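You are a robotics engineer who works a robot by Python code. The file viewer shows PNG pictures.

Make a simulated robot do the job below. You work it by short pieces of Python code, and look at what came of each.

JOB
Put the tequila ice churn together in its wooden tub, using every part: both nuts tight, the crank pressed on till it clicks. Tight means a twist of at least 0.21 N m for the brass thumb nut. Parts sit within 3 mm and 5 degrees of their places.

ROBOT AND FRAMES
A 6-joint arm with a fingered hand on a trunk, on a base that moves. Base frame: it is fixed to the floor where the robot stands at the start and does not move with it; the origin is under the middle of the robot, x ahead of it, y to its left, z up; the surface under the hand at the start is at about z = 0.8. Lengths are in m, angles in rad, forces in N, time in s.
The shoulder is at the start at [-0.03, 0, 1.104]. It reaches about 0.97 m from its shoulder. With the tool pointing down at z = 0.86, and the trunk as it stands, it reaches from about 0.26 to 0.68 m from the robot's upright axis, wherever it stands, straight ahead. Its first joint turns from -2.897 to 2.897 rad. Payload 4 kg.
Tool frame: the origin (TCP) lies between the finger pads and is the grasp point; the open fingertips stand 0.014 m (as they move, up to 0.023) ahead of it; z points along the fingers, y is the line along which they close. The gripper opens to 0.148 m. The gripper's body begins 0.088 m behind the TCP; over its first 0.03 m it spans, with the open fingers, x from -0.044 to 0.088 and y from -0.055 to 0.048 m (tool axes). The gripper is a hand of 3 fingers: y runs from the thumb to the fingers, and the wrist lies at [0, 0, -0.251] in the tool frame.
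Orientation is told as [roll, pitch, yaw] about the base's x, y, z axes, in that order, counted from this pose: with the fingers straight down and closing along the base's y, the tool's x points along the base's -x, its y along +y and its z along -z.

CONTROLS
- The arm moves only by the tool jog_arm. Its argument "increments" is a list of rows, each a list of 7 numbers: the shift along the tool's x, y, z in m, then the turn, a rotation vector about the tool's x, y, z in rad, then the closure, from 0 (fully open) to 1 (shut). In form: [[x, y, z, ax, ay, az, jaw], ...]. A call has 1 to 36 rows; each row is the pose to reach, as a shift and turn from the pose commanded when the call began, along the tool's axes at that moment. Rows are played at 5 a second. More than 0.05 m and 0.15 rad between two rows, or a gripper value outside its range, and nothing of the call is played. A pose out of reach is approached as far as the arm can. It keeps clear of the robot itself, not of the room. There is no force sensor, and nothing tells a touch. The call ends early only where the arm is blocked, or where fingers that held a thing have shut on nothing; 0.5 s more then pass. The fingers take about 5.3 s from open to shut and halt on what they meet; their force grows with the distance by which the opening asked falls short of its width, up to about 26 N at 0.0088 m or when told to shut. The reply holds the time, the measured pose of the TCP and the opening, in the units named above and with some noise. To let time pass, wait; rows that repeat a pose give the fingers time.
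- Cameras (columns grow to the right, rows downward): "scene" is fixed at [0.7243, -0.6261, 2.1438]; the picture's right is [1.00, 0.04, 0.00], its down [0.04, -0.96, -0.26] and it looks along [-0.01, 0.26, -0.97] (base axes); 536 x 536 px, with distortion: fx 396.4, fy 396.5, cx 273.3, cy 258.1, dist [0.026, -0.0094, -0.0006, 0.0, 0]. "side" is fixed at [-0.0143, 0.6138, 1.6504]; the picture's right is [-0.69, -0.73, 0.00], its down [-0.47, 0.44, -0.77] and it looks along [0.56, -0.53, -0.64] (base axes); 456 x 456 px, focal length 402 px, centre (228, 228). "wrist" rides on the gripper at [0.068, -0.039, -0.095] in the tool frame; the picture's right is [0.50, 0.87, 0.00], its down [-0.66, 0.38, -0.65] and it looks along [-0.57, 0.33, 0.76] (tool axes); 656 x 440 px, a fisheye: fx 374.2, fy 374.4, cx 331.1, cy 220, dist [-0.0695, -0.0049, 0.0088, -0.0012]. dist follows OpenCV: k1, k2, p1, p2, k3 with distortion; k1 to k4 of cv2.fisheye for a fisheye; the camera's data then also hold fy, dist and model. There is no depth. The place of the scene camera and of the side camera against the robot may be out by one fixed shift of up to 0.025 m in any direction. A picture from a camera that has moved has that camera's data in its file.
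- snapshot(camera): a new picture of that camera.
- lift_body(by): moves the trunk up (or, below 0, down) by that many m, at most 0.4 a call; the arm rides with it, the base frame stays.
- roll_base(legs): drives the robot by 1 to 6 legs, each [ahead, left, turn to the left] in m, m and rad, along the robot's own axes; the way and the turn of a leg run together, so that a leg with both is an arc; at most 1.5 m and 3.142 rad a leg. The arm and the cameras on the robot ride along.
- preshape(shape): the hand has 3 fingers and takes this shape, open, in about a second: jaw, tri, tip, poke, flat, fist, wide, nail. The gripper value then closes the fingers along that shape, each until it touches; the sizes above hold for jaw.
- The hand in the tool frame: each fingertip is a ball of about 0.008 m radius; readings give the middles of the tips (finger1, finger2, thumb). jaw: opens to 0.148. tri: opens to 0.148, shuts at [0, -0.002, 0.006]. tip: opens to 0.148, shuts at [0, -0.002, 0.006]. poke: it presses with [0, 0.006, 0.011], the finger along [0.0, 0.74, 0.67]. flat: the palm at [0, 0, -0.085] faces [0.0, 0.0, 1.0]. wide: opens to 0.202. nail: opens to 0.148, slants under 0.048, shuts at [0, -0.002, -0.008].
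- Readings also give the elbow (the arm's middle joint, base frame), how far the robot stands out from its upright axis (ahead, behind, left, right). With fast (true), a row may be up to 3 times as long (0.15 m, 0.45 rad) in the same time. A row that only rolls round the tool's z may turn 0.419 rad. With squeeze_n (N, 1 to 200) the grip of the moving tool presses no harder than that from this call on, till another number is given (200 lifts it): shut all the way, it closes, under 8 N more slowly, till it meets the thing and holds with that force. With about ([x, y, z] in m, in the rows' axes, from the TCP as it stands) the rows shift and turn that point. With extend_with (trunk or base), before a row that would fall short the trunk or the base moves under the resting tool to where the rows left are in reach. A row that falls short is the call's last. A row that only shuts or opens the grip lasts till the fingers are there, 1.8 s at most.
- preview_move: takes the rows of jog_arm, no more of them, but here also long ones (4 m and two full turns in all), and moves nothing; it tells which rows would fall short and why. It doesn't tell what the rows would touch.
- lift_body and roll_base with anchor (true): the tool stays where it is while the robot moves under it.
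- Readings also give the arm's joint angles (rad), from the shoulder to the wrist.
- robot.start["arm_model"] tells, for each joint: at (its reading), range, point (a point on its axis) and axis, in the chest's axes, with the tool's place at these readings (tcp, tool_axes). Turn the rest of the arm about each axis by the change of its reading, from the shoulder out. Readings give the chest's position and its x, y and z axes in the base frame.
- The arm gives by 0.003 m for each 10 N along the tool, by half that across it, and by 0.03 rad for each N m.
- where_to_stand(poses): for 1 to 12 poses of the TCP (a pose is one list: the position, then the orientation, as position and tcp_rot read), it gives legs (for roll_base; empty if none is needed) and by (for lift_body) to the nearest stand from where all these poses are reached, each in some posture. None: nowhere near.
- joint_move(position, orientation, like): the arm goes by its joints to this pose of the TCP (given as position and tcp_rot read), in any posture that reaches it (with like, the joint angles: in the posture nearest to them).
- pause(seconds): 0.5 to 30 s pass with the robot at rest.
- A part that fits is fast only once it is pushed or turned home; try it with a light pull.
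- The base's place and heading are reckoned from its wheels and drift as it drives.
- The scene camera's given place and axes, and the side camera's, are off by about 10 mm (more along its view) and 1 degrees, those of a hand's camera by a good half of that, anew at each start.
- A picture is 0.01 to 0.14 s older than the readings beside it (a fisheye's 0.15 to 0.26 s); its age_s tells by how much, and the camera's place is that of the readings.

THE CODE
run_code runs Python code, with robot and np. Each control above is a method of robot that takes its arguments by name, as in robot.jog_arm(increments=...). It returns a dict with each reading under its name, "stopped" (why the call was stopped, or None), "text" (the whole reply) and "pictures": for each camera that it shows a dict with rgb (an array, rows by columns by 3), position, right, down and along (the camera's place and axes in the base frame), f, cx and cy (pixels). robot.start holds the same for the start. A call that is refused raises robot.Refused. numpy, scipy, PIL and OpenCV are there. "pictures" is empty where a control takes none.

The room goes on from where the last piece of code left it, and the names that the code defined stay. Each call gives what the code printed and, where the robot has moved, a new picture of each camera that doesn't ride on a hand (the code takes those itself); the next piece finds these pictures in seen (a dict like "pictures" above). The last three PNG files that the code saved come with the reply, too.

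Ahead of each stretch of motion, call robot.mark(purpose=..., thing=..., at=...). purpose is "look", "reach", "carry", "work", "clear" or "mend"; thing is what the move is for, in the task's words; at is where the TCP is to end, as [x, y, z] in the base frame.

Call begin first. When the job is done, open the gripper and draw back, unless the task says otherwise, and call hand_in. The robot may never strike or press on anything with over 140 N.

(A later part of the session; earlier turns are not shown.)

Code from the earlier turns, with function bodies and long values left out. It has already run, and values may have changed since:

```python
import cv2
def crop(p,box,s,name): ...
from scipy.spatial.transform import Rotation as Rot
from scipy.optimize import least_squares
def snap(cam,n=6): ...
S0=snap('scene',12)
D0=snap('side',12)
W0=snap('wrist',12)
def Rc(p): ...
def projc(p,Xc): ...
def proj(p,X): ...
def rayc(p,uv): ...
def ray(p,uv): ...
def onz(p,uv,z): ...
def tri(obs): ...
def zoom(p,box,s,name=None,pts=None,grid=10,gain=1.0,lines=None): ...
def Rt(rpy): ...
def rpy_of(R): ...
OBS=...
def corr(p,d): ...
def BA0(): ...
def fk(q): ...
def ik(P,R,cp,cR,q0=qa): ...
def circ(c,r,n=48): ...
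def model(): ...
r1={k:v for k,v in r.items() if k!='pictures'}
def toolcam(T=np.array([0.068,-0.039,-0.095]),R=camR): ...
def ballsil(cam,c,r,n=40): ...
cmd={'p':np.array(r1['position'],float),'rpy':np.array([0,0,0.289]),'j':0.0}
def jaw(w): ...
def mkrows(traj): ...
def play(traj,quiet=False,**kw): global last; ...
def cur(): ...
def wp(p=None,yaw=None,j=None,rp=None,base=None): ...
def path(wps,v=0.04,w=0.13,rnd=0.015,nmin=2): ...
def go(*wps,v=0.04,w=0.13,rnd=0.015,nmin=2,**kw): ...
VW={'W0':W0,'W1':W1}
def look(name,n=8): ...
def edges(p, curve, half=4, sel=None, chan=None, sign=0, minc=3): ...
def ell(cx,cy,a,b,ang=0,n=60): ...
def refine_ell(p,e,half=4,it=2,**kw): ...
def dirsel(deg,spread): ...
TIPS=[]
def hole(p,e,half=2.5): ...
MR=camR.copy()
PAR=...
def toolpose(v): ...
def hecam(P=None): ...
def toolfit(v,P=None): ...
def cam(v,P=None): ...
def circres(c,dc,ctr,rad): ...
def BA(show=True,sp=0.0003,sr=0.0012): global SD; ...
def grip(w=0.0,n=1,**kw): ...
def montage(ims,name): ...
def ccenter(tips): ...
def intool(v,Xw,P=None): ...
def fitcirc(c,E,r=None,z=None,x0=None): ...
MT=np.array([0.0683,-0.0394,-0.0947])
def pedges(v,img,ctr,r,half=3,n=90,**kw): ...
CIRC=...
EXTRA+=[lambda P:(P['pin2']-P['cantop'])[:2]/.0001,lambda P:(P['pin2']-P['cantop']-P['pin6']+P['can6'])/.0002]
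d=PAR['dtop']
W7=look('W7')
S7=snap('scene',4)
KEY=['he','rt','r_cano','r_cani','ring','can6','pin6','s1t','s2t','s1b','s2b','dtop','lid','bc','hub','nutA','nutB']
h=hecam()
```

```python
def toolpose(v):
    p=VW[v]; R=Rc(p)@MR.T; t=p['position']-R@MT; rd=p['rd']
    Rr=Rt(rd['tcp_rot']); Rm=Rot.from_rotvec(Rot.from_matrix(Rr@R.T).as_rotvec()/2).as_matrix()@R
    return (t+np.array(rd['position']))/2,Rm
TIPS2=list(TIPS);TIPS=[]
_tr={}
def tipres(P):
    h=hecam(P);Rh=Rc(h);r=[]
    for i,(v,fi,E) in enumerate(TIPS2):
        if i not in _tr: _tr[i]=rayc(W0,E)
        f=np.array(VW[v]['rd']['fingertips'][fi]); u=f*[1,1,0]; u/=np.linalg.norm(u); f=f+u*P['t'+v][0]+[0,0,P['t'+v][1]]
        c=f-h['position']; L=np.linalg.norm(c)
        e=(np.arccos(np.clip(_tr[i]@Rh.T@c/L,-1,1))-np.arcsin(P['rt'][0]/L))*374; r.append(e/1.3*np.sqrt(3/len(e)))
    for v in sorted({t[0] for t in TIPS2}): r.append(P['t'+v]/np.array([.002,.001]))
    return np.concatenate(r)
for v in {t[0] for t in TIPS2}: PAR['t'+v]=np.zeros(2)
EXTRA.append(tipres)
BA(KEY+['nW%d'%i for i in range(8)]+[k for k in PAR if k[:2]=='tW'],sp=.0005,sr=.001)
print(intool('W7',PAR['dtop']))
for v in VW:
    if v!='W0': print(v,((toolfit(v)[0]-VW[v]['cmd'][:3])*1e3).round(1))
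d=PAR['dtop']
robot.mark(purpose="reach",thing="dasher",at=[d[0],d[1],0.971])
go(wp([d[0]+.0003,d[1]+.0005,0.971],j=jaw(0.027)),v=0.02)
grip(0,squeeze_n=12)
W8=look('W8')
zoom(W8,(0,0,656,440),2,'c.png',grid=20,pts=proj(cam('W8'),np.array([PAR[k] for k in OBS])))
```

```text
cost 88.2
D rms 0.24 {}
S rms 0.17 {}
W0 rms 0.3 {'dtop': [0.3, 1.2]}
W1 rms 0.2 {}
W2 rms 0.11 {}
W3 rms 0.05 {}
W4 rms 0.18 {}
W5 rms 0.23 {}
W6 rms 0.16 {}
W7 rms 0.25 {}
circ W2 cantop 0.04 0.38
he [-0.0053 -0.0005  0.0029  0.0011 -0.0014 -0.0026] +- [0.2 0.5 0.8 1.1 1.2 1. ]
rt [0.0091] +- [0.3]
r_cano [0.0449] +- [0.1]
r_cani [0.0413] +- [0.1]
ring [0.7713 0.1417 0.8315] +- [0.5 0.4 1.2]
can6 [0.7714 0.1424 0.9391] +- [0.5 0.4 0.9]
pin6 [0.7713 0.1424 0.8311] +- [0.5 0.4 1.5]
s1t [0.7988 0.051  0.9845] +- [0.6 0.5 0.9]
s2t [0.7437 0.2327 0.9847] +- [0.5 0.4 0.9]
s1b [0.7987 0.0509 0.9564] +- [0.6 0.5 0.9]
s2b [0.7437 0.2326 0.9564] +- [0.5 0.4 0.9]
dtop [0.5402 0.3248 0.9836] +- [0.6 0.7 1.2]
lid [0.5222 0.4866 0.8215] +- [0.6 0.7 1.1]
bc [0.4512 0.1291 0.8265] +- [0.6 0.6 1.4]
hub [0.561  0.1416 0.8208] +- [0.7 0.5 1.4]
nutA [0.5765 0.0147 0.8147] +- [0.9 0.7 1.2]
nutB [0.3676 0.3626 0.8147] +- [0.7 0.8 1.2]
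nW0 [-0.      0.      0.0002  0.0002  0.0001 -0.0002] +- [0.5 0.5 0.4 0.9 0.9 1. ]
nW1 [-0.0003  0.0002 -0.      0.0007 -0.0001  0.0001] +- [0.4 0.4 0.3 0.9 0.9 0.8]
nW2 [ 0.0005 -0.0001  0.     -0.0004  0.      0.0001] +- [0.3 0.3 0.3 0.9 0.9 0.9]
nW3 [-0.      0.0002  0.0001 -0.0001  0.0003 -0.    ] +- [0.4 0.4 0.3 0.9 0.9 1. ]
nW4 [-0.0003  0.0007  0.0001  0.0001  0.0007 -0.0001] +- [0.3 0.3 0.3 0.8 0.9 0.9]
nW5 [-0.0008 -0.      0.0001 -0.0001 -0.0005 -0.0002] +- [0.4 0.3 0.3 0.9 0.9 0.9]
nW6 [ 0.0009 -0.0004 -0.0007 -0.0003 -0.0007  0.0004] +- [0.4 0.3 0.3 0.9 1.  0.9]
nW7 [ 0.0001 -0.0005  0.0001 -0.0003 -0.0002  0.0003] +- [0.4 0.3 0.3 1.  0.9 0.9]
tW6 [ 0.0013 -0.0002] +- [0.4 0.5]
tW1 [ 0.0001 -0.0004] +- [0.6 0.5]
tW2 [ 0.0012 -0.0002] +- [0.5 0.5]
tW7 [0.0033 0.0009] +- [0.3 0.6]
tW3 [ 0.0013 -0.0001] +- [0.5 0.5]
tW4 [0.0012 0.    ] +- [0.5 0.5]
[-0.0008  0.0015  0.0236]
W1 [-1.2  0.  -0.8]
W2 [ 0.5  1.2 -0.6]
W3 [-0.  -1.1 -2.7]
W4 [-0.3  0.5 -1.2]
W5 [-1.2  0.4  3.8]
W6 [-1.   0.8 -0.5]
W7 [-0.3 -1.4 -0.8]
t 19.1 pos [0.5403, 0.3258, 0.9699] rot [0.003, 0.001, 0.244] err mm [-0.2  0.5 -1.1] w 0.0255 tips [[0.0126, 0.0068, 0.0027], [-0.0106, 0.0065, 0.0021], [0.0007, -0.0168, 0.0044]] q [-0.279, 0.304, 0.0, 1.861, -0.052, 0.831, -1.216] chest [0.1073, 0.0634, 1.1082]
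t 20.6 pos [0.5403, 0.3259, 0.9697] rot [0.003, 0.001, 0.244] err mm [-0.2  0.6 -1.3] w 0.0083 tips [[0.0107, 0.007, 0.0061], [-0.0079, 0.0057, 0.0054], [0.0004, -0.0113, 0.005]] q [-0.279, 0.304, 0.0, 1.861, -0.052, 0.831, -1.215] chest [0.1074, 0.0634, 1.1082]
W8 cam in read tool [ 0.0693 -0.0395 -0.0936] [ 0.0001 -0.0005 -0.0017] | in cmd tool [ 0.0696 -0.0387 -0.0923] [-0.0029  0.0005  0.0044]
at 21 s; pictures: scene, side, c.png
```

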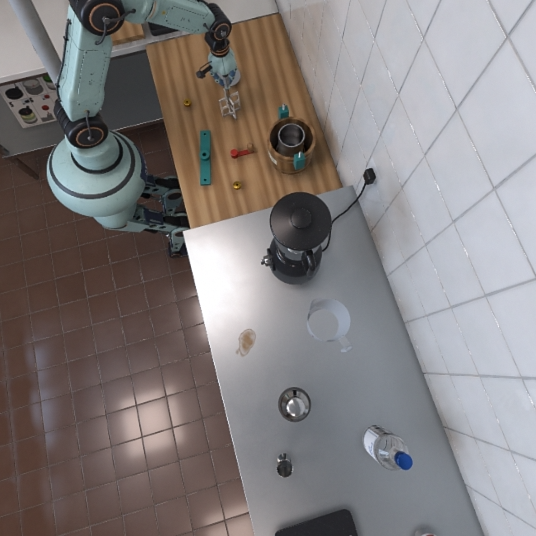

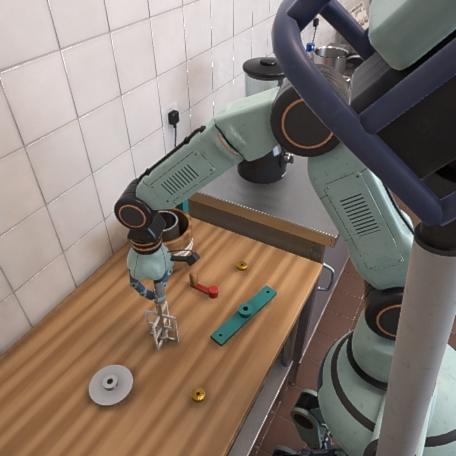

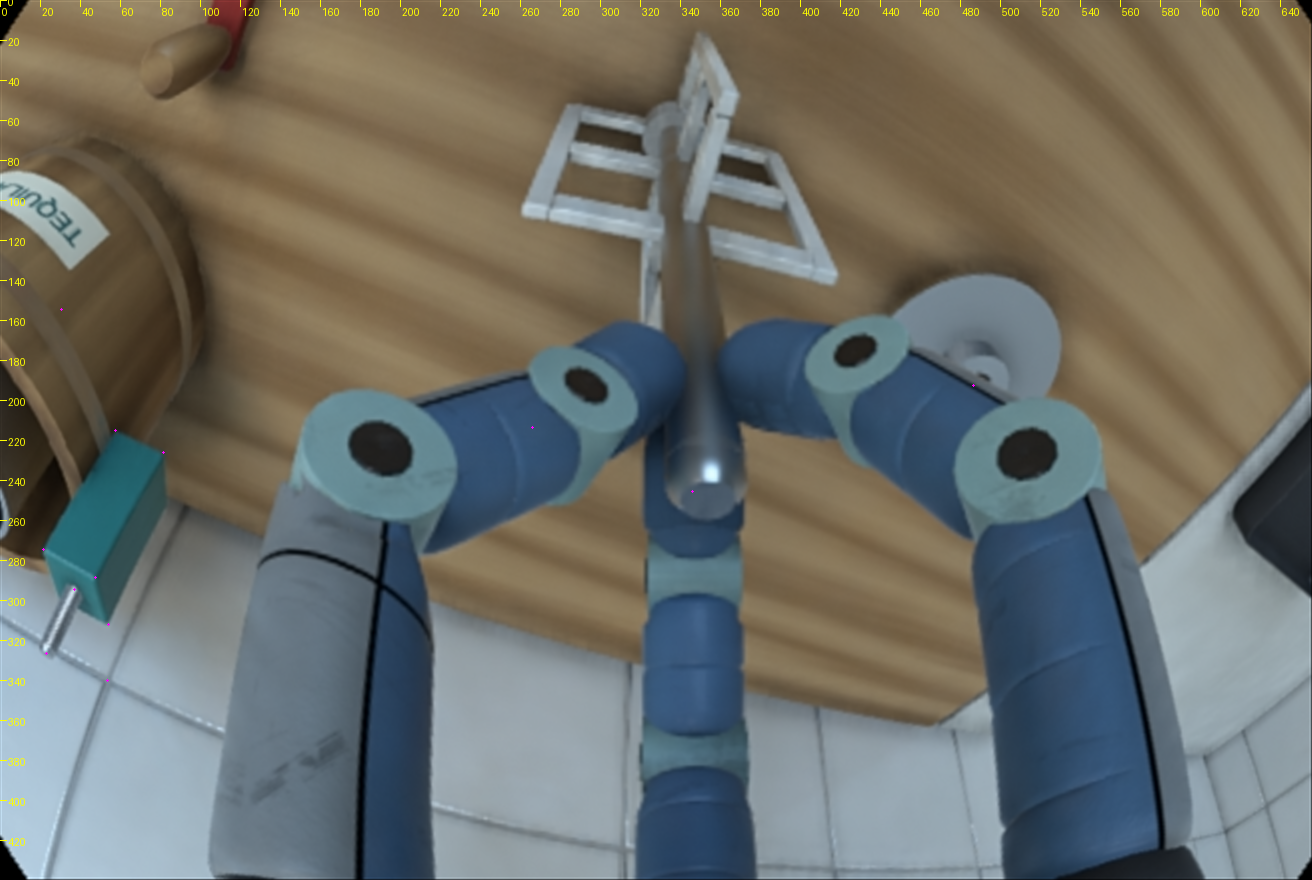

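```python
c=PAR['pin6']
robot.mark(purpose="carry",thing="dasher",at=[c[0],c[1],0.99])
p0=cmd['p'].copy()
T=path([wp(p0+[0,0,0.06]),wp([0.60,0.235,1.115],0.0),wp([0.665,0.155,1.13],-0.15),wp([c[0],c[1]-.001,1.125],-0.2)],v=0.033,rnd=0.02)
print(len(T),robot.preview_move(increments=mkrows(T))['text'])
play(T)
W9=look('W9');S9=snap('scene',3);D9=snap('side',3)
zoom(W9,(0,0,656,440),2,'c.png',grid=20,pts=proj(cam('W9'),np.array([PAR[k] for k in OBS])),lines=[proj(cam('W9'),circ(PAR['can6'],.0413))])
zoom(W9,(250,0,430,160),7,'b.png');zoom(W8,(250,0,430,160),7,'a.png')
```

```text
15 every row is in reach
fingertips at the last pose, as now bent (base frame): [[0.761, 0.15, 1.118], [0.779, 0.144, 1.119], [0.768, 0.13, 1.119]]
t 24.2 pos [0.7717, 0.1418, 1.1239] rot [-0.003, 0.002, -0.199] err mm [ 0.4  0.4 -1.1] w 0.0083 tips [[0.0107, 0.0059, 0.0038], [-0.0079, 0.0057, 0.0054], [0.0, -0.0106, 0.0061]] q [0.194, 0.651, 0.0, 0.777, 0.028, 1.569, -1.274] chest [0.1074, 0.0634, 1.1082]
W9 cam in read tool [ 0.0713 -0.038  -0.0941] [-0.001  -0.0004  0.0002] | in cmd tool [ 0.0708 -0.0373 -0.0933] [ 0.002   0.0016 -0.0008]
at 24 s; pictures: scene, side, c.png, b.png, a.png
```

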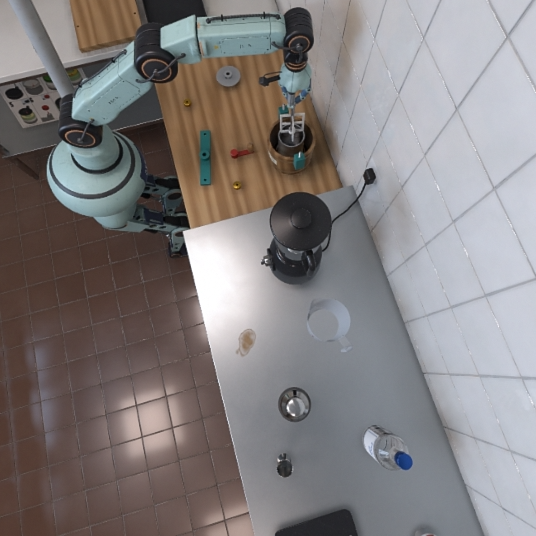

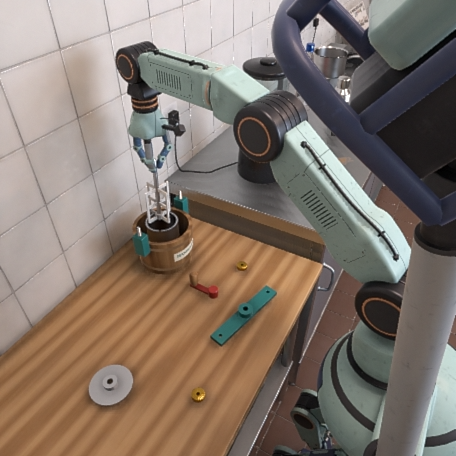

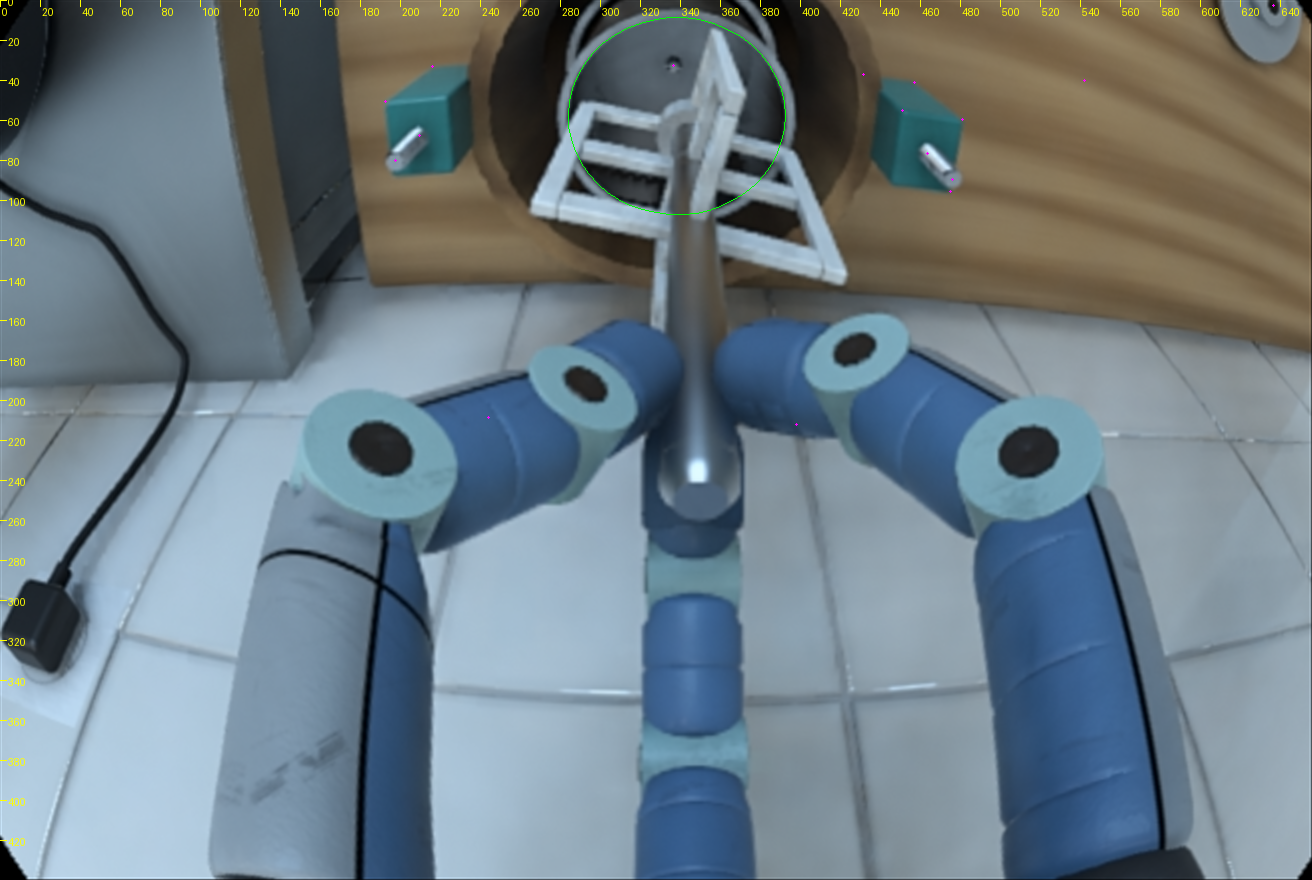

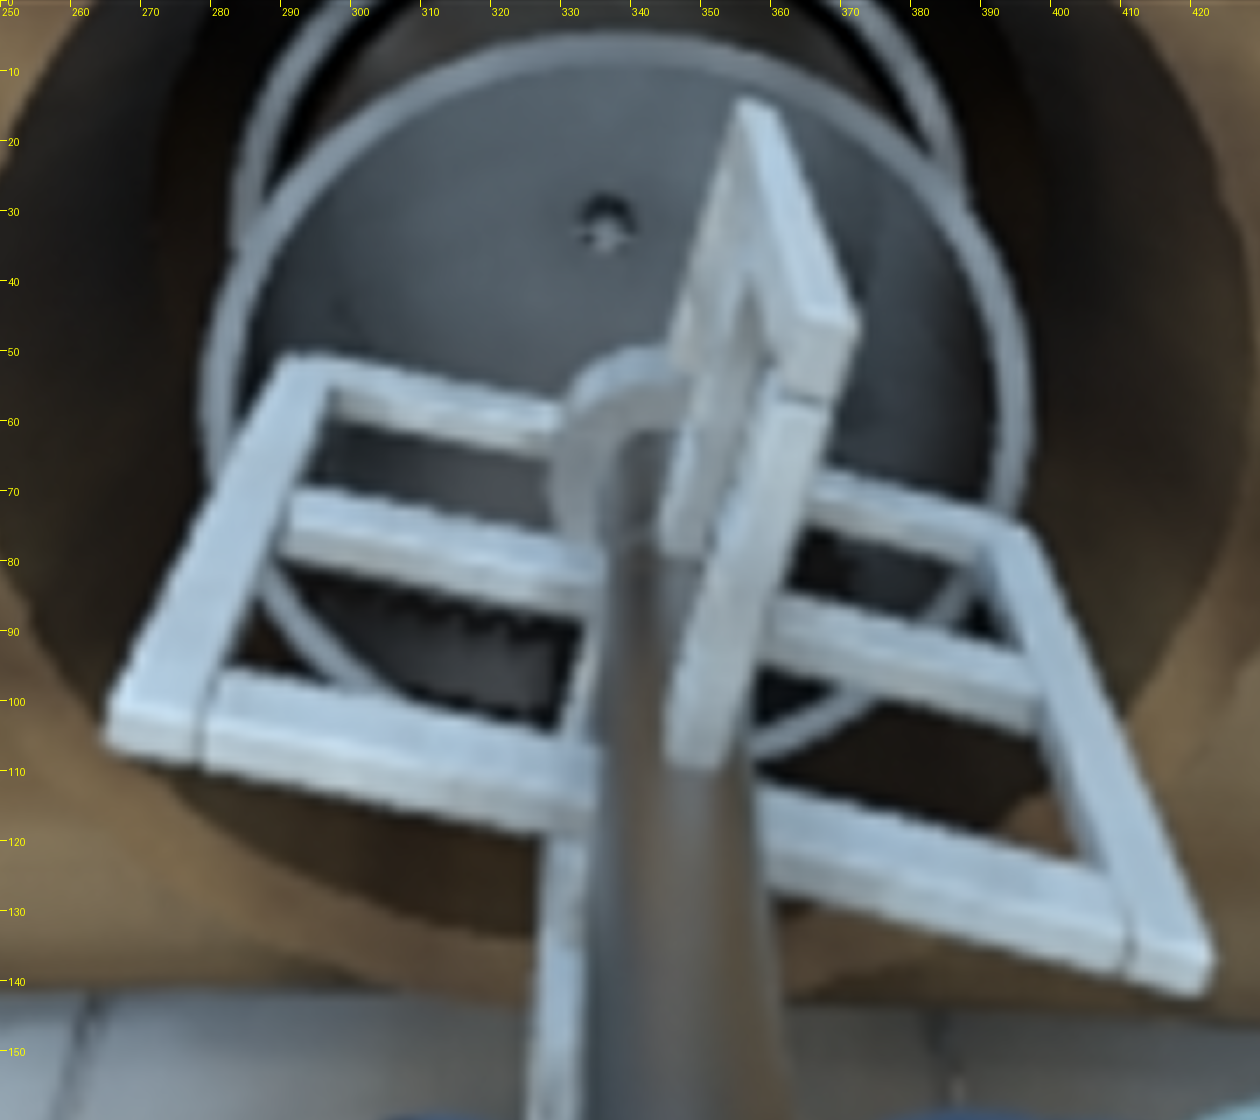

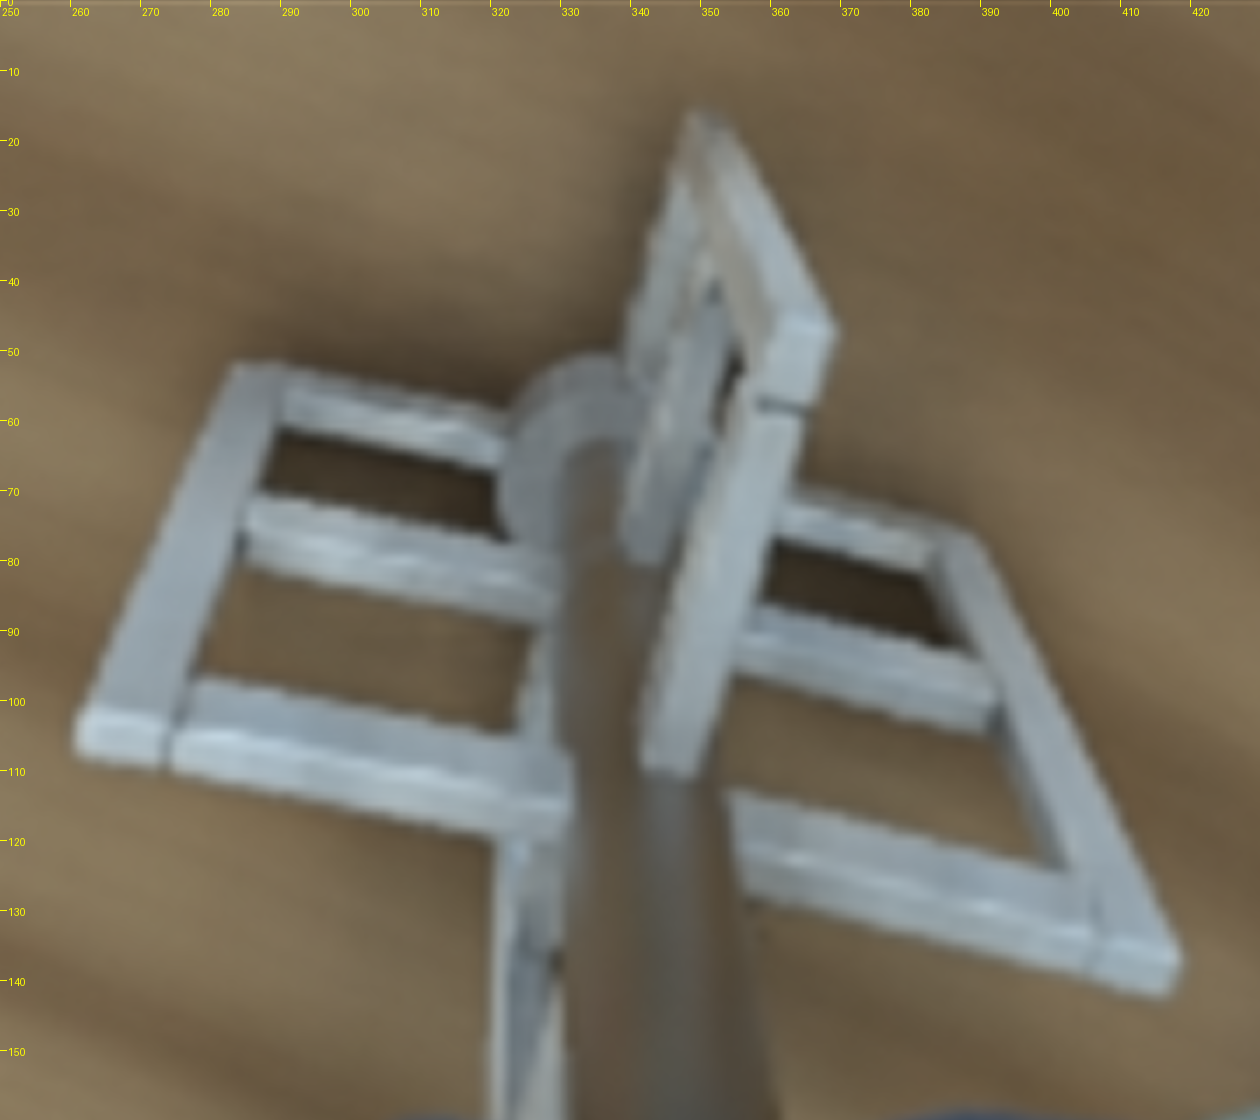

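```python
montage([zoom(W9,(185,25,240,95),8),zoom(W9,(432,30,487,100),8),zoom(W8,(10,205,95,350),5)],'a.png')
for v,a,b,z in [('W7',(292,38.5),(386,63.5),0.803),('W8',(283.5,51.8),(389.3,77),0.803),('W9',(290.3,50.8),(396.7,75.8),0.803+toolfit('W9')[0][2]-toolfit('W8')[0][2])]:
    Q=onz(cam(v),[a,b],z); print(v,Q.mean(0),np.linalg.norm(Q[0]-Q[1]),intool(v,Q.mean(0)))
W9b=snap('wrist',4); print(np.abs(W9b['rgb']-W9['rgb'])[0:150,260:430].mean(),np.abs(W9b['rgb']-W9['rgb'])[250:400,220:300].mean())
montage([zoom(S9,(265,85,320,165),9),zoom(D9,(130,130,190,240),8),zoom(W9,(320,220,380,270),7)],'b.png')
```

```text
W7 [0.5382 0.3231 0.803 ] 0.07899211823281437 [0.0016 0.0001 0.2042]
W8 [0.5401 0.3245 0.803 ] 0.07808722817807603 [-0.0001 -0.0018  0.1662]
W9 [0.7673 0.1452 0.9575] 0.0784032932987917 [0.0032 0.0022 0.1662]
3.452846405228758 6.346336805555556
at 24 s; pictures: a.png, b.png
```

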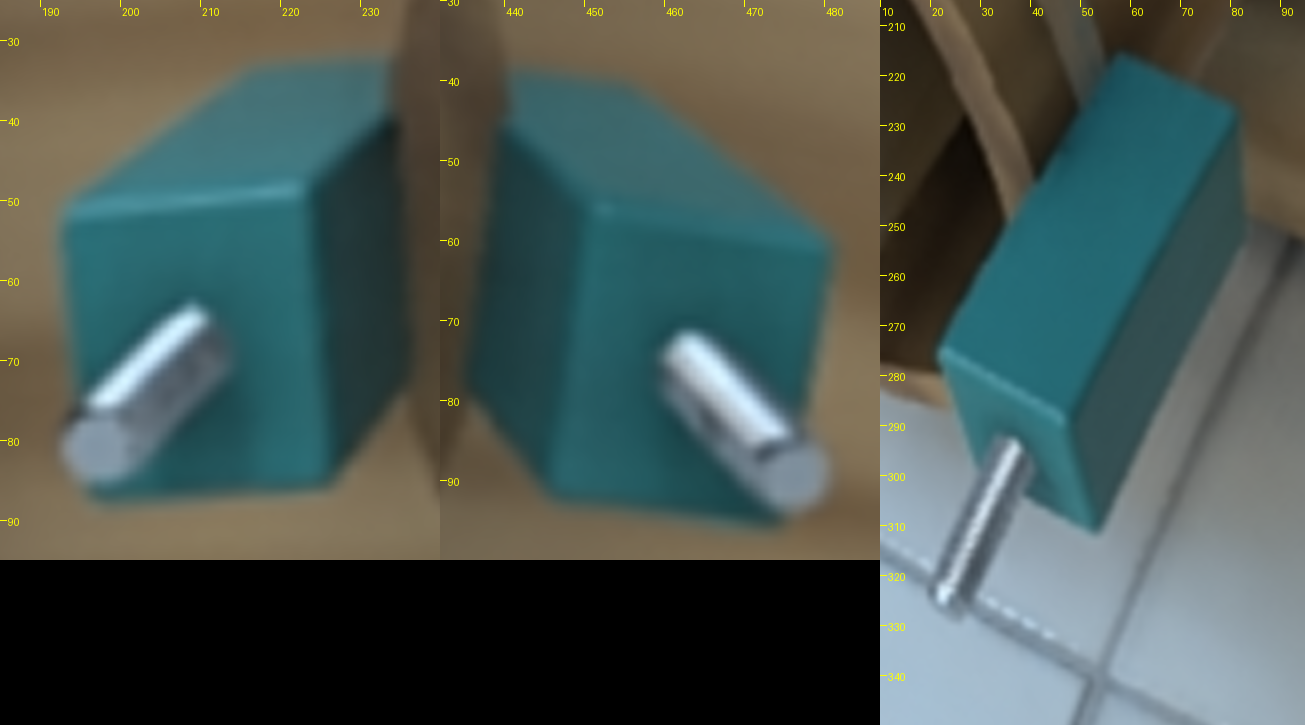

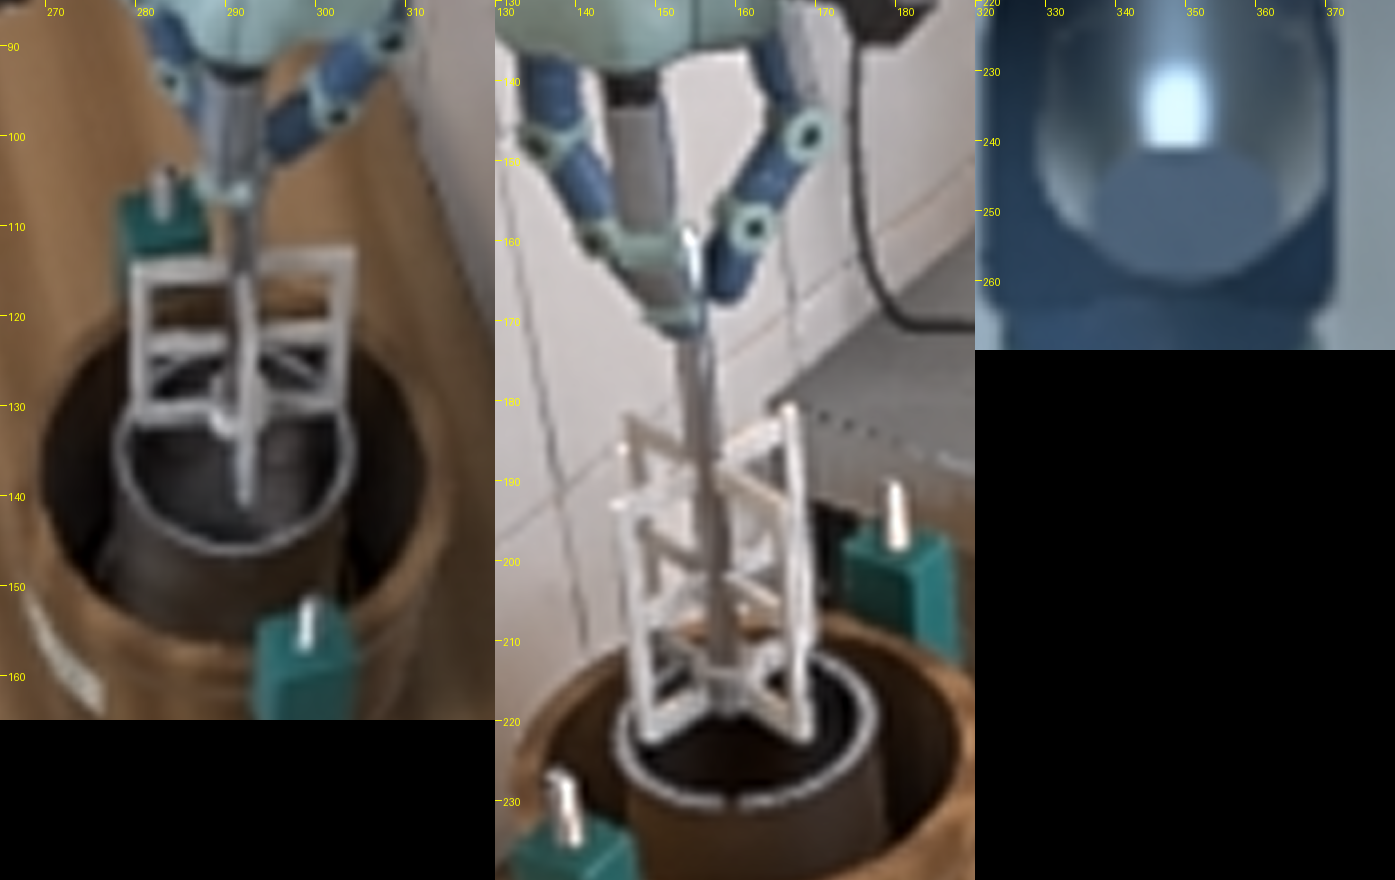

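```python
for k,uv in dict(s1t=(197,81.2),s1b=(209.4,67.8),p1no=(192.4,50.7),p1bno=(216.3,33.4),s2t=(476.4,90),s2b=(463.7,76.1),p2ni=(451,55),p2no=(481.5,59.6),p2bno=(456.2,40.6),p2fo=(475.3,96.3),pin6=(336.4,33.6)).items(): OBS[k]['W9']=uv
for k,uv in dict(s2t=(22.9,326.8),s2b=(36.9,294.8),p2ni=(21.3,274.4),p2no=(47.3,288.5),p2bno=(81.8,226.2),p2fo=(53.9,312),p2bni=(57.8,214.8),tB=(53.4,340.8)).items(): OBS[k]['W8']=uv
CIRC.append(('W9','can6','r_cani',pedges('W9',W9,PAR['can6'],.0412,2.5,n=150,chan=(1,1,1),sign=1,sel=lambda q,n:(q[1]<55 and q[0]<350) or (q[0]>368 and q[1]<70))))
CIRC.append(('W9','can6','r_cano',pedges('W9',W9,PAR['can6'],.0449,2.5,n=150,chan=(1,1,1),sign=-1,sel=lambda q,n:(q[1]<62 and not 18<q[1]<40))))
BA(KEY+['nW8','nW9'],sp=.0005,sr=.001)
c7=cam('W7'); d=PAR['dtop']
seam7=[(286.3,78.8),(396.3,108.5),(360.3,41.7)]
for z in (0.88,0.885,0.89,0.895):
    Q=onz(c7,seam7,z); print(z,((Q[0]+Q[1])/2-d)[:2]*1e3,np.linalg.norm((Q-d)[:,:2],axis=1))
for z in (0.8,0.803,0.806):
    Q=onz(c7,[(292,38.5),(386,63.5),(353,8.5)],z); print(z,np.linalg.norm((Q-d)[:,:2],axis=1))
```

```text
cost 99.6
D rms 0.24 {}
S rms 0.17 {}
W0 rms 0.3 {'dtop': [0.2, 1.2]}
W1 rms 0.21 {}
W2 rms 0.11 {}
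W3 rms 0.05 {}
W4 rms 0.17 {}
W5 rms 0.26 {}
W6 rms 0.24 {}
W7 rms 0.26 {}
W8 rms 0.16 {}
W9 rms 0.31 {}
circ W2 cantop 0.04 0.38
he [-0.0053 -0.0005  0.0028  0.0009 -0.0012 -0.0026] +- [0.2 0.5 0.8 1.  1.1 1. ]
rt [0.0091] +- [0.3]
r_cano [0.045] +- [0.1]
r_cani [0.0413] +- [0.1]
ring [0.7713 0.1416 0.8318] +- [0.5 0.4 1.2]
can6 [0.7714 0.1424 0.9392] +- [0.5 0.3 0.9]
pin6 [0.7714 0.1424 0.8315] +- [0.5 0.4 1.4]
s1t [0.7989 0.0509 0.9847] +- [0.5 0.4 0.9]
s2t [0.7436 0.2327 0.9849] +- [0.5 0.4 0.9]
s1b [0.7988 0.0508 0.9564] +- [0.5 0.4 0.9]
s2b [0.7436 0.2325 0.9565] +- [0.5 0.4 0.9]
dtop [0.5402 0.3249 0.9836] +- [0.6 0.7 1.2]
lid [0.5221 0.4867 0.8215] +- [0.6 0.7 1.1]
bc [0.4511 0.129  0.8264] +- [0.6 0.6 1.4]
hub [0.5609 0.1415 0.8207] +- [0.7 0.5 1.4]
nutA [0.5765 0.0145 0.8146] +- [0.9 0.7 1.2]
nutB [0.3674 0.3626 0.8146] +- [0.7 0.7 1.2]
nW8 [ 0.0001  0.0001 -0.0001 -0.0001  0.0003  0.0001] +- [0.4 0.3 0.3 1.  0.9 0.9]
nW9 [ 0.0001  0.0001 -0.0004  0.0003  0.0002 -0.0004] +- [0.3 0.3 0.4 0.9 0.9 0.9]
0.88 [4.0599 4.6359] [0.0344 0.0387 0.0301]
0.885 [2.7736 3.1774] [0.034  0.037  0.0311]
0.89 [1.4874 1.719 ] [0.0337 0.0353 0.0321]
0.895 [0.2012 0.2606] [0.0335 0.0338 0.0331]
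0.8 [0.0403 0.0396 0.0401]
0.803 [0.0402 0.039  0.0405]
0.806 [0.0402 0.0383 0.0408]
at 24 s; pictures: none, as the robot has not moved
```

```python
Mdl=np.vstack([onz(c7,seam7,0.8958),onz(c7,[(292,38.5),(386,63.5),(353,8.5)],0.8015),d])-[d[0],d[1],0.8015]
def pnp(c,M,uv,t0,yaw0,wt=None,extra=None):
    uv=np.array(uv,float)
    def f(x):
        R=Rot.from_euler('xyz',x[3:]).as_matrix(); r=((proj(c,M@R.T+x[:3])-uv)/0.4).ravel()
        return r if extra is None else np.r_[r,extra(x[:3],R)]
    s=least_squares(f,np.r_[t0,0,0,yaw0],x_scale=.001); return s.x[:3],Rot.from_euler('xyz',s.x[3:]).as_matrix(),s.fun*.4,np.sqrt(np.diag(np.linalg.inv(s.jac.T@s.jac)))
uv9=[(278.8,105.8),(411.3,135.8),(364.7,56.9),(290.3,50.8),(396.7,75.8),(358,14.4),(349.4,250.3)]
t9,R9,res,sd=pnp(cam('W9'),Mdl,uv9,[.77,.145,.957],-.44); print(t9,R9[:,2],res.round(1),sd)
tp,Rp=toolfit('W9'); print('tool',tp,rpy_of(Rp),'foot in tool',intool('W9',t9),'top in tool',intool('W9',t9+R9@Mdl[-1]),'top',t9+R9@Mdl[-1],ccenter(last['fingertips']))
Q=onz(c7,seam7[:2],0.8958); a=np.arctan2(*(Q[1]-Q[0])[1::-1])
def blades(t,R): return [np.array([[s*.039*np.cos(b),s*.039*np.sin(b),z] for s,z in[(1,0),(1,.094),(-1,.094),(-1,0),(1,0)]])@R.T+t for b in (a,a+np.pi/2)]
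montage([zoom(S9,(265,85,320,165),9,lines=[proj(cam('S'),b) for b in blades(t9,R9)]),zoom(D9,(130,130,190,240),8,lines=[proj(cam('D'),b) for b in blades(t9,R9)])],'b.png')
```

```text
[0.7695 0.1462 0.9569] [ 0.0068 -0.0181  0.9998] [-0.3 -0.4 -0.3  0.1  0.3  0.7 -0.5  0.2  1.1 -0.  -0.5 -0.4  0.1 -0.2] [0.0002 0.0002 0.0004 0.0017 0.0018 0.003 ]
tool [0.7704 0.1429 1.1233] [-0.0022  0.0021 -0.1995] foot in tool [0.0012 0.0035 0.1664] top in tool [-0.0003  0.0001 -0.0157] top [0.7707 0.1429 1.139 ] (array([0.0015, 0.0002]), np.float64(0.010870831157689774))
at 24 s; pictures: b.png
```

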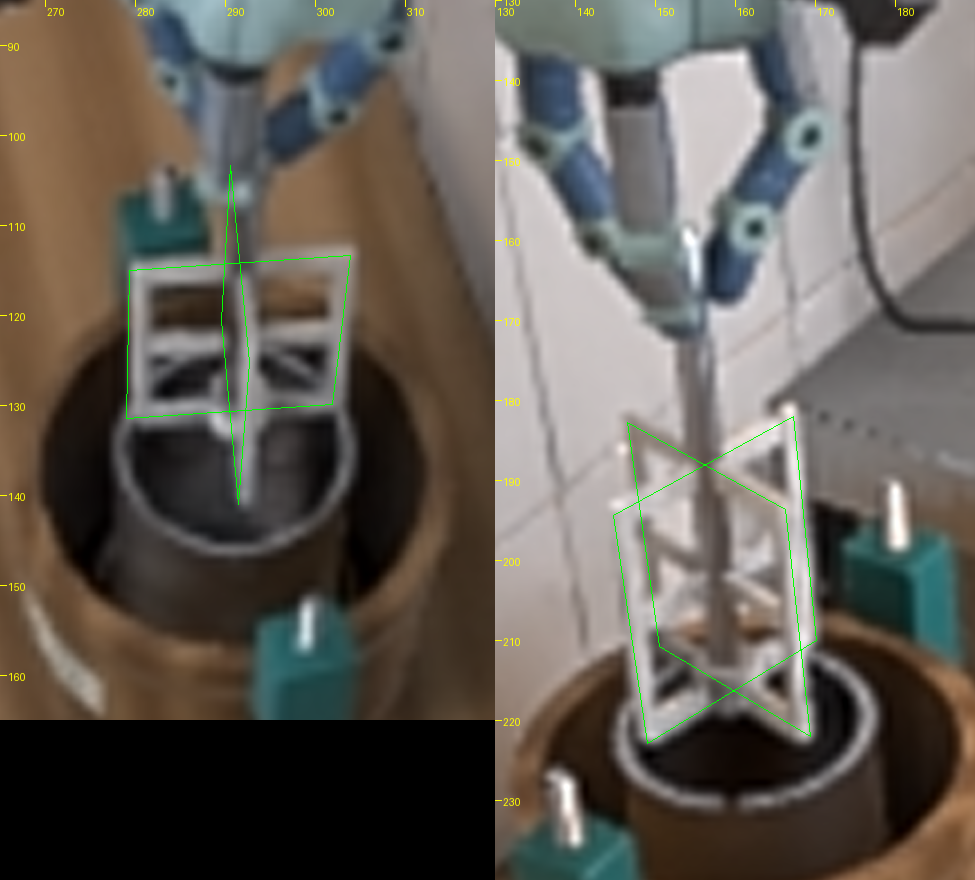

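```python
L=blades(t9,R9)+[circ(PAR['can6'],.043)]
PP=np.array([PAR[k] for k in ('s1t','s2t','s1b','s2b')])
montage([zoom(S9,(270,98,312,162),15,lines=[proj(cam('S'),b) for b in L],pts=proj(cam('S'),PP)),zoom(D9,(132,172,186,240),14,lines=[proj(cam('D'),b) for b in L],pts=proj(cam('D'),PP))],'a.png')
L0=blades(np.array([d[0],d[1],.8015]),np.eye(3))
montage([zoom(S0,(208,70,250,128),15,lines=[proj(cam('S'),b) for b in L0]),zoom(D0,(135,284,189,354),14,lines=[proj(cam('D'),b) for b in L0])],'b.png')
zoom(W9,(250,0,430,180),6,'c.png',lines=[proj(cam('W9'),b) for b in L])
print(W9['age_s'],S9['age_s'],D9['age_s'])
```

```text
0.174 0.043 0.034
at 24 s; pictures: a.png, b.png, c.png
```

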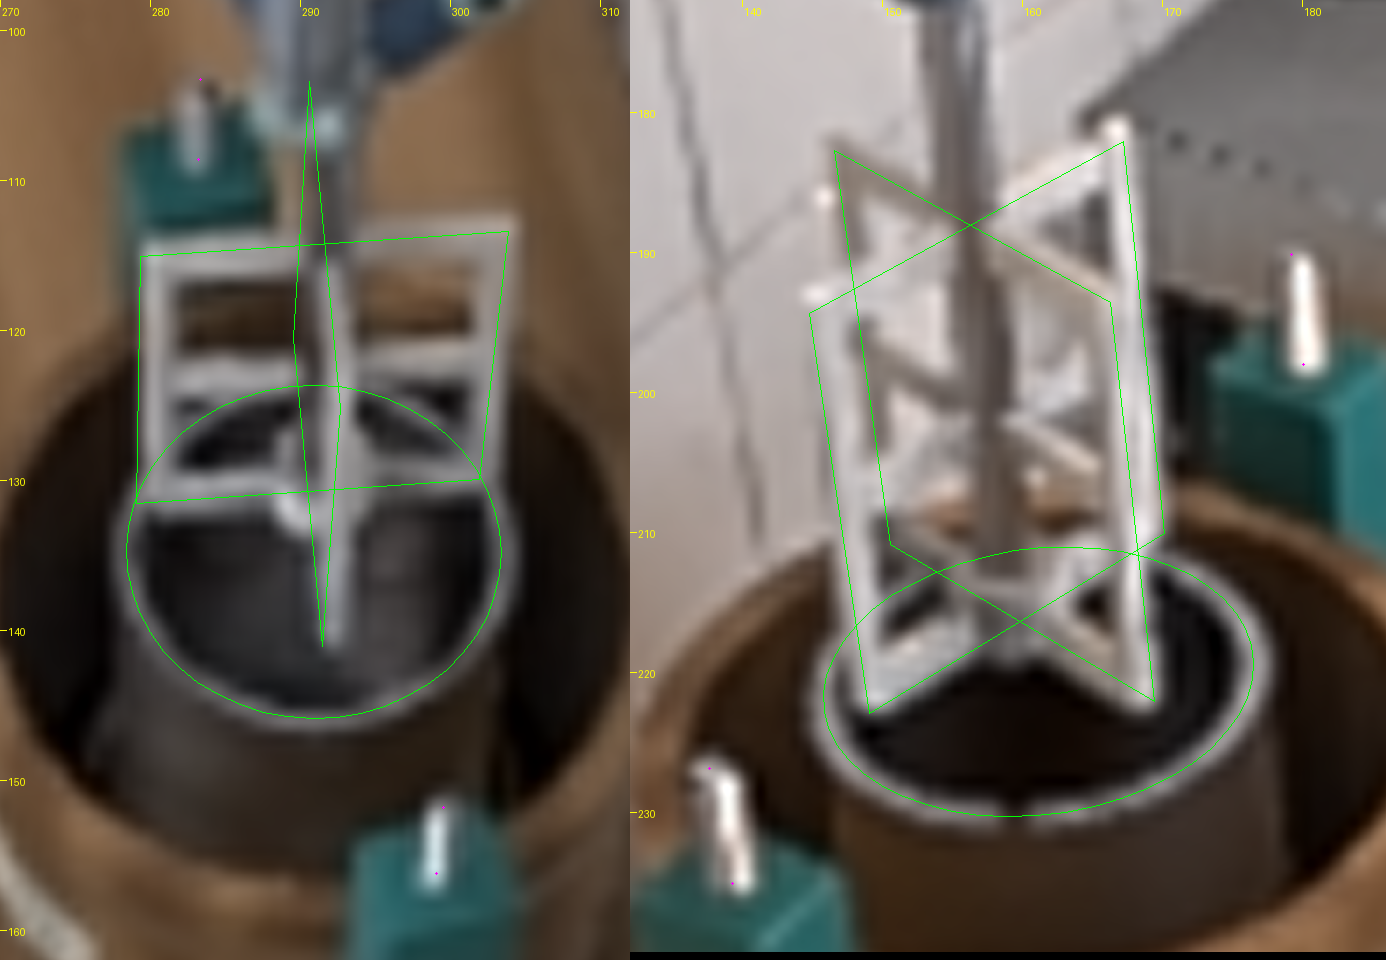

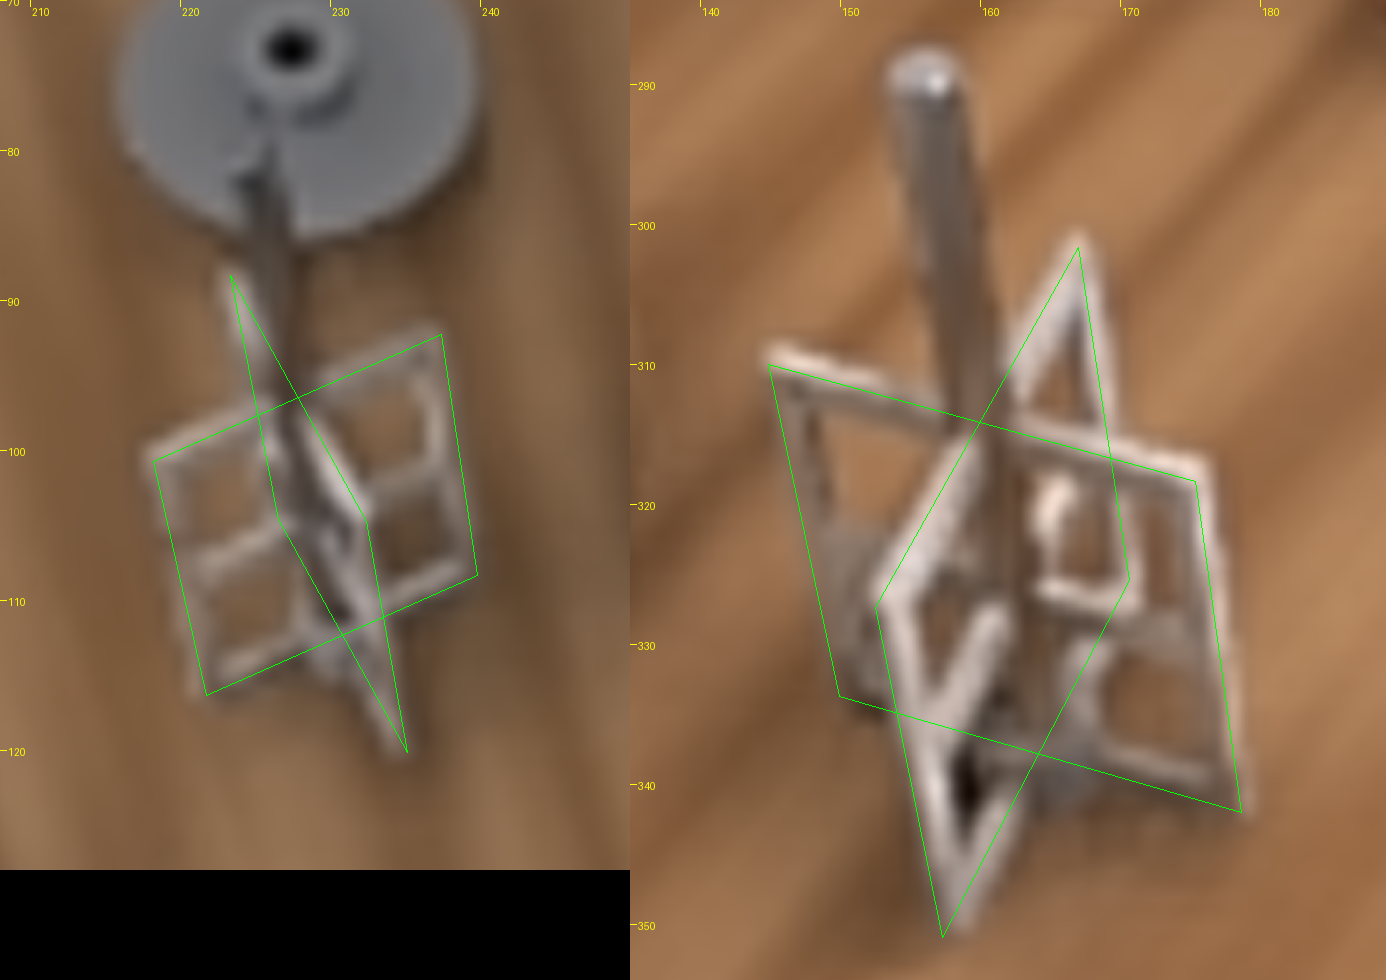

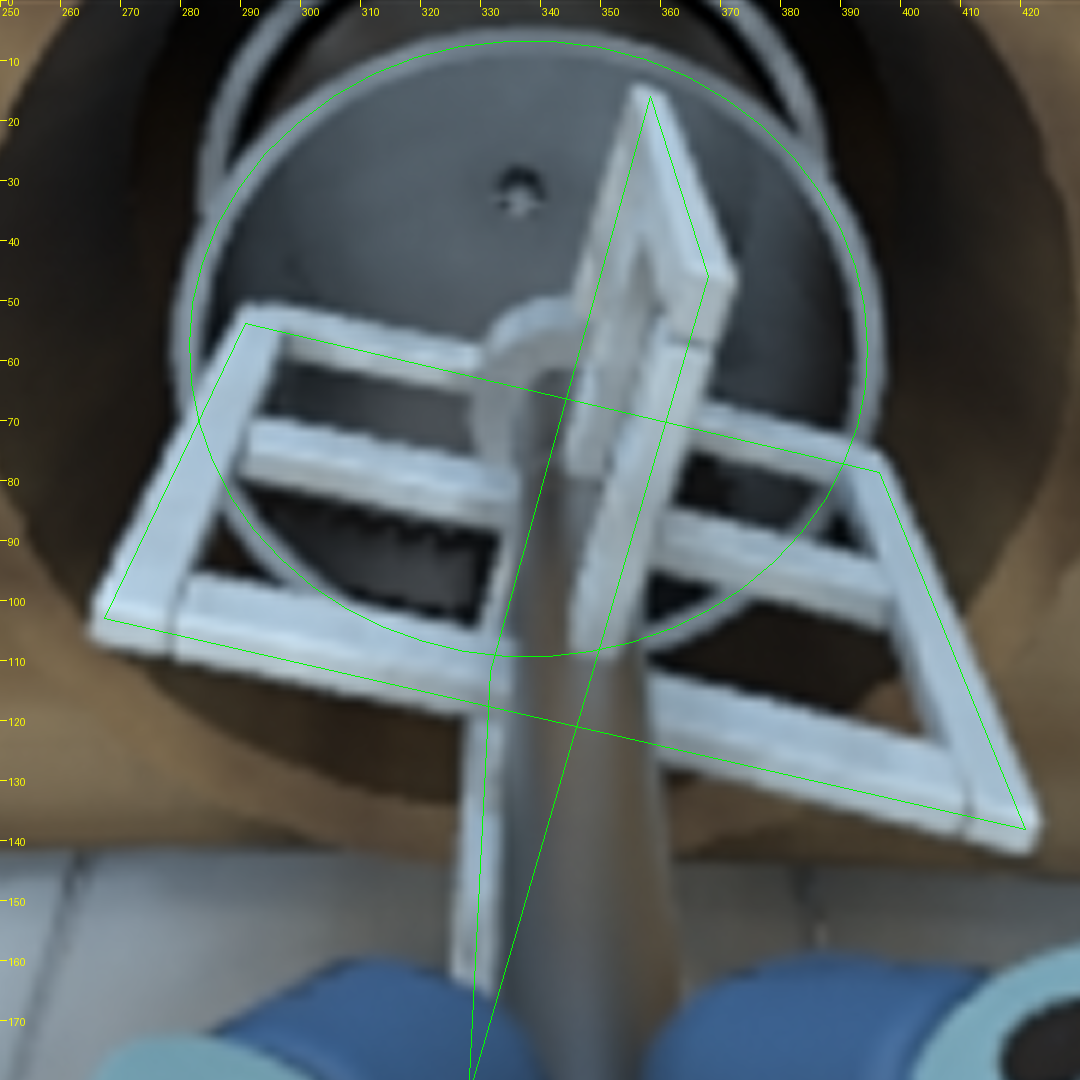

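```python
robot.mark(purpose="carry",thing="dasher",at=[0.7713,0.141,0.986])
go(wp([0.7713,0.1409,1.111],rp=[-0.0185,-0.0065]),v=0.01)
W10=look('W10');S10=snap('scene',3);D10=snap('side',3)
def track(pa,pb,uv,guess=None,hw=6,sr=8):
    A=np.asarray(pa['rgb'],'float32');B=np.asarray(pb['rgb'],'float32'); g=uv if guess is None else guess
    t=cv2.getRectSubPix(A,(2*hw+1,2*hw+1),tuple(map(float,uv))); s=cv2.getRectSubPix(B,(2*(hw+sr)+1,)*2,tuple(map(float,g)))
    m=cv2.matchTemplate(s,t,cv2.TM_CCOEFF_NORMED); y,x=np.unravel_index(m[1:-1,1:-1].argmax(),(2*sr-1,)*2);y+=1;x+=1
    gx=(m[y,x+1]-m[y,x-1])/2;gy=(m[y+1,x]-m[y-1,x])/2;H=np.array([[m[y,x+1]+m[y,x-1]-2*m[y,x],(m[y+1,x+1]+m[y-1,x-1]-m[y+1,x-1]-m[y-1,x+1])/4],[0,m[y+1,x]+m[y-1,x]-2*m[y,x]]]);H[1,0]=H[0,1]
    dd=np.clip(-np.linalg.solve(H,[gx,gy]),-1,1); return np.array(g)+[x-sr+dd[0],y-sr+dd[1]],float(m[y,x])
def transfer(va,vb,thr=0.93,keys=None):
    for k,o in OBS.items():
        if va in o and (keys is None or k in keys):
            g=proj(cam(vb),PAR[k])[0]
            if not(6<g[0]<650 and 6<g[1]<434): continue
            uv,s=track(VW[va],VW[vb],o[va],g)
            if s>thr: o[vb]=tuple(uv)
    print(vb,[k for k,o in OBS.items() if vb in o])
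def locate(v,sp=.0007,sr=.0012):
    L=[(k,o[v]) for k,o in OBS.items() if v in o]; Xs=np.array([PAR[k] for k,_ in L]); uv=np.array([u for _,u in L])
    def f(x):
        P=dict(PAR);P['n'+v]=x; return np.r_[(proj(cam(v,P),Xs)-uv).ravel()/.45,x/np.array([sp]*3+[sr]*3)]
    s=least_squares(f,np.zeros(6),x_scale=.001,loss='soft_l1');PAR['n'+v]=s.x; print('loc',v,s.x,(s.fun[:-6].std()*.45).round(2),'tool-cmd',((toolfit(v)[0]-VW[v]['cmd'][:3])*1e3).round(1))
transfer('W9','W10');locate('W10')
uv10=[track(W9,W10,u,hw=7 if i<6 else 18) for i,u in enumerate(uv9)];print([(u-np.array(a)).round(1).tolist()+[round(s,2)] for (u,s),a in zip(uv10,uv9)])
t10,R10,res,sd=pnp(cam('W10'),Mdl,[u for u,s in uv10],[.77,.145,.945],-.44); print(t10,R10[:,2],res.round(1))
L=blades(t10,R10)+[circ(PAR['can6'],.043)]
montage([zoom(S10,(270,98,312,162),15,lines=[proj(cam('S'),b) for b in L]),zoom(D10,(132,172,186,240),14,lines=[proj(cam('D'),b) for b in L])],'a.png')
zoom(W10,(250,0,430,180),6,'c.png')
```

```text
t 25.4 pos [0.7706, 0.1411, 1.1091] rot [-0.019, -0.006, -0.2] err mm [-0.7  0.2 -1.9] w 0.0083 tips [[0.0107, 0.0059, 0.0038], [-0.0079, 0.0057, 0.0054], [0.0, -0.0106, 0.0061]] q [0.187, 0.642, 0.0, 0.834, 0.005, 1.517, -1.267] chest [0.1075, 0.0634, 1.1082]
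W10 cam in read tool [ 0.0684 -0.0396 -0.0935] [ 0.0028 -0.0008 -0.0021] | in cmd tool [ 0.0691 -0.0395 -0.0916] [ 0.0033 -0.0003 -0.0021]
W10 ['s1b', 's2b', 'p2ni', 'p2no', 'p2fo', 'p2bno', 'p1no', 'p1bno']
loc W10 [ 0.0005  0.0006  0.0002  0.0003 -0.0001  0.0003] 0.37 tool-cmd [-0.3  0.6 -2.3]
[[-0.5, 1.5, 0.98], [-0.4, 1.2, 0.99], [-0.7, 1.1, 0.98], [-3.9, 3.2, 0.63], [-3.5, 0.2, 0.8], [-1.1, 1.1, 0.9], [0.2, -0.5, 0.99]]
[0.7726 0.1406 0.9423] [-0.0086  0.0083  0.9999] [-1.  -0.4 -1.2 -0.4 -0.4  0.6  1.2 -1.1  2.3  1.2 -1.8  0.1  0.9  0.1]
at 25 s; pictures: scene, side, a.png, c.png
```

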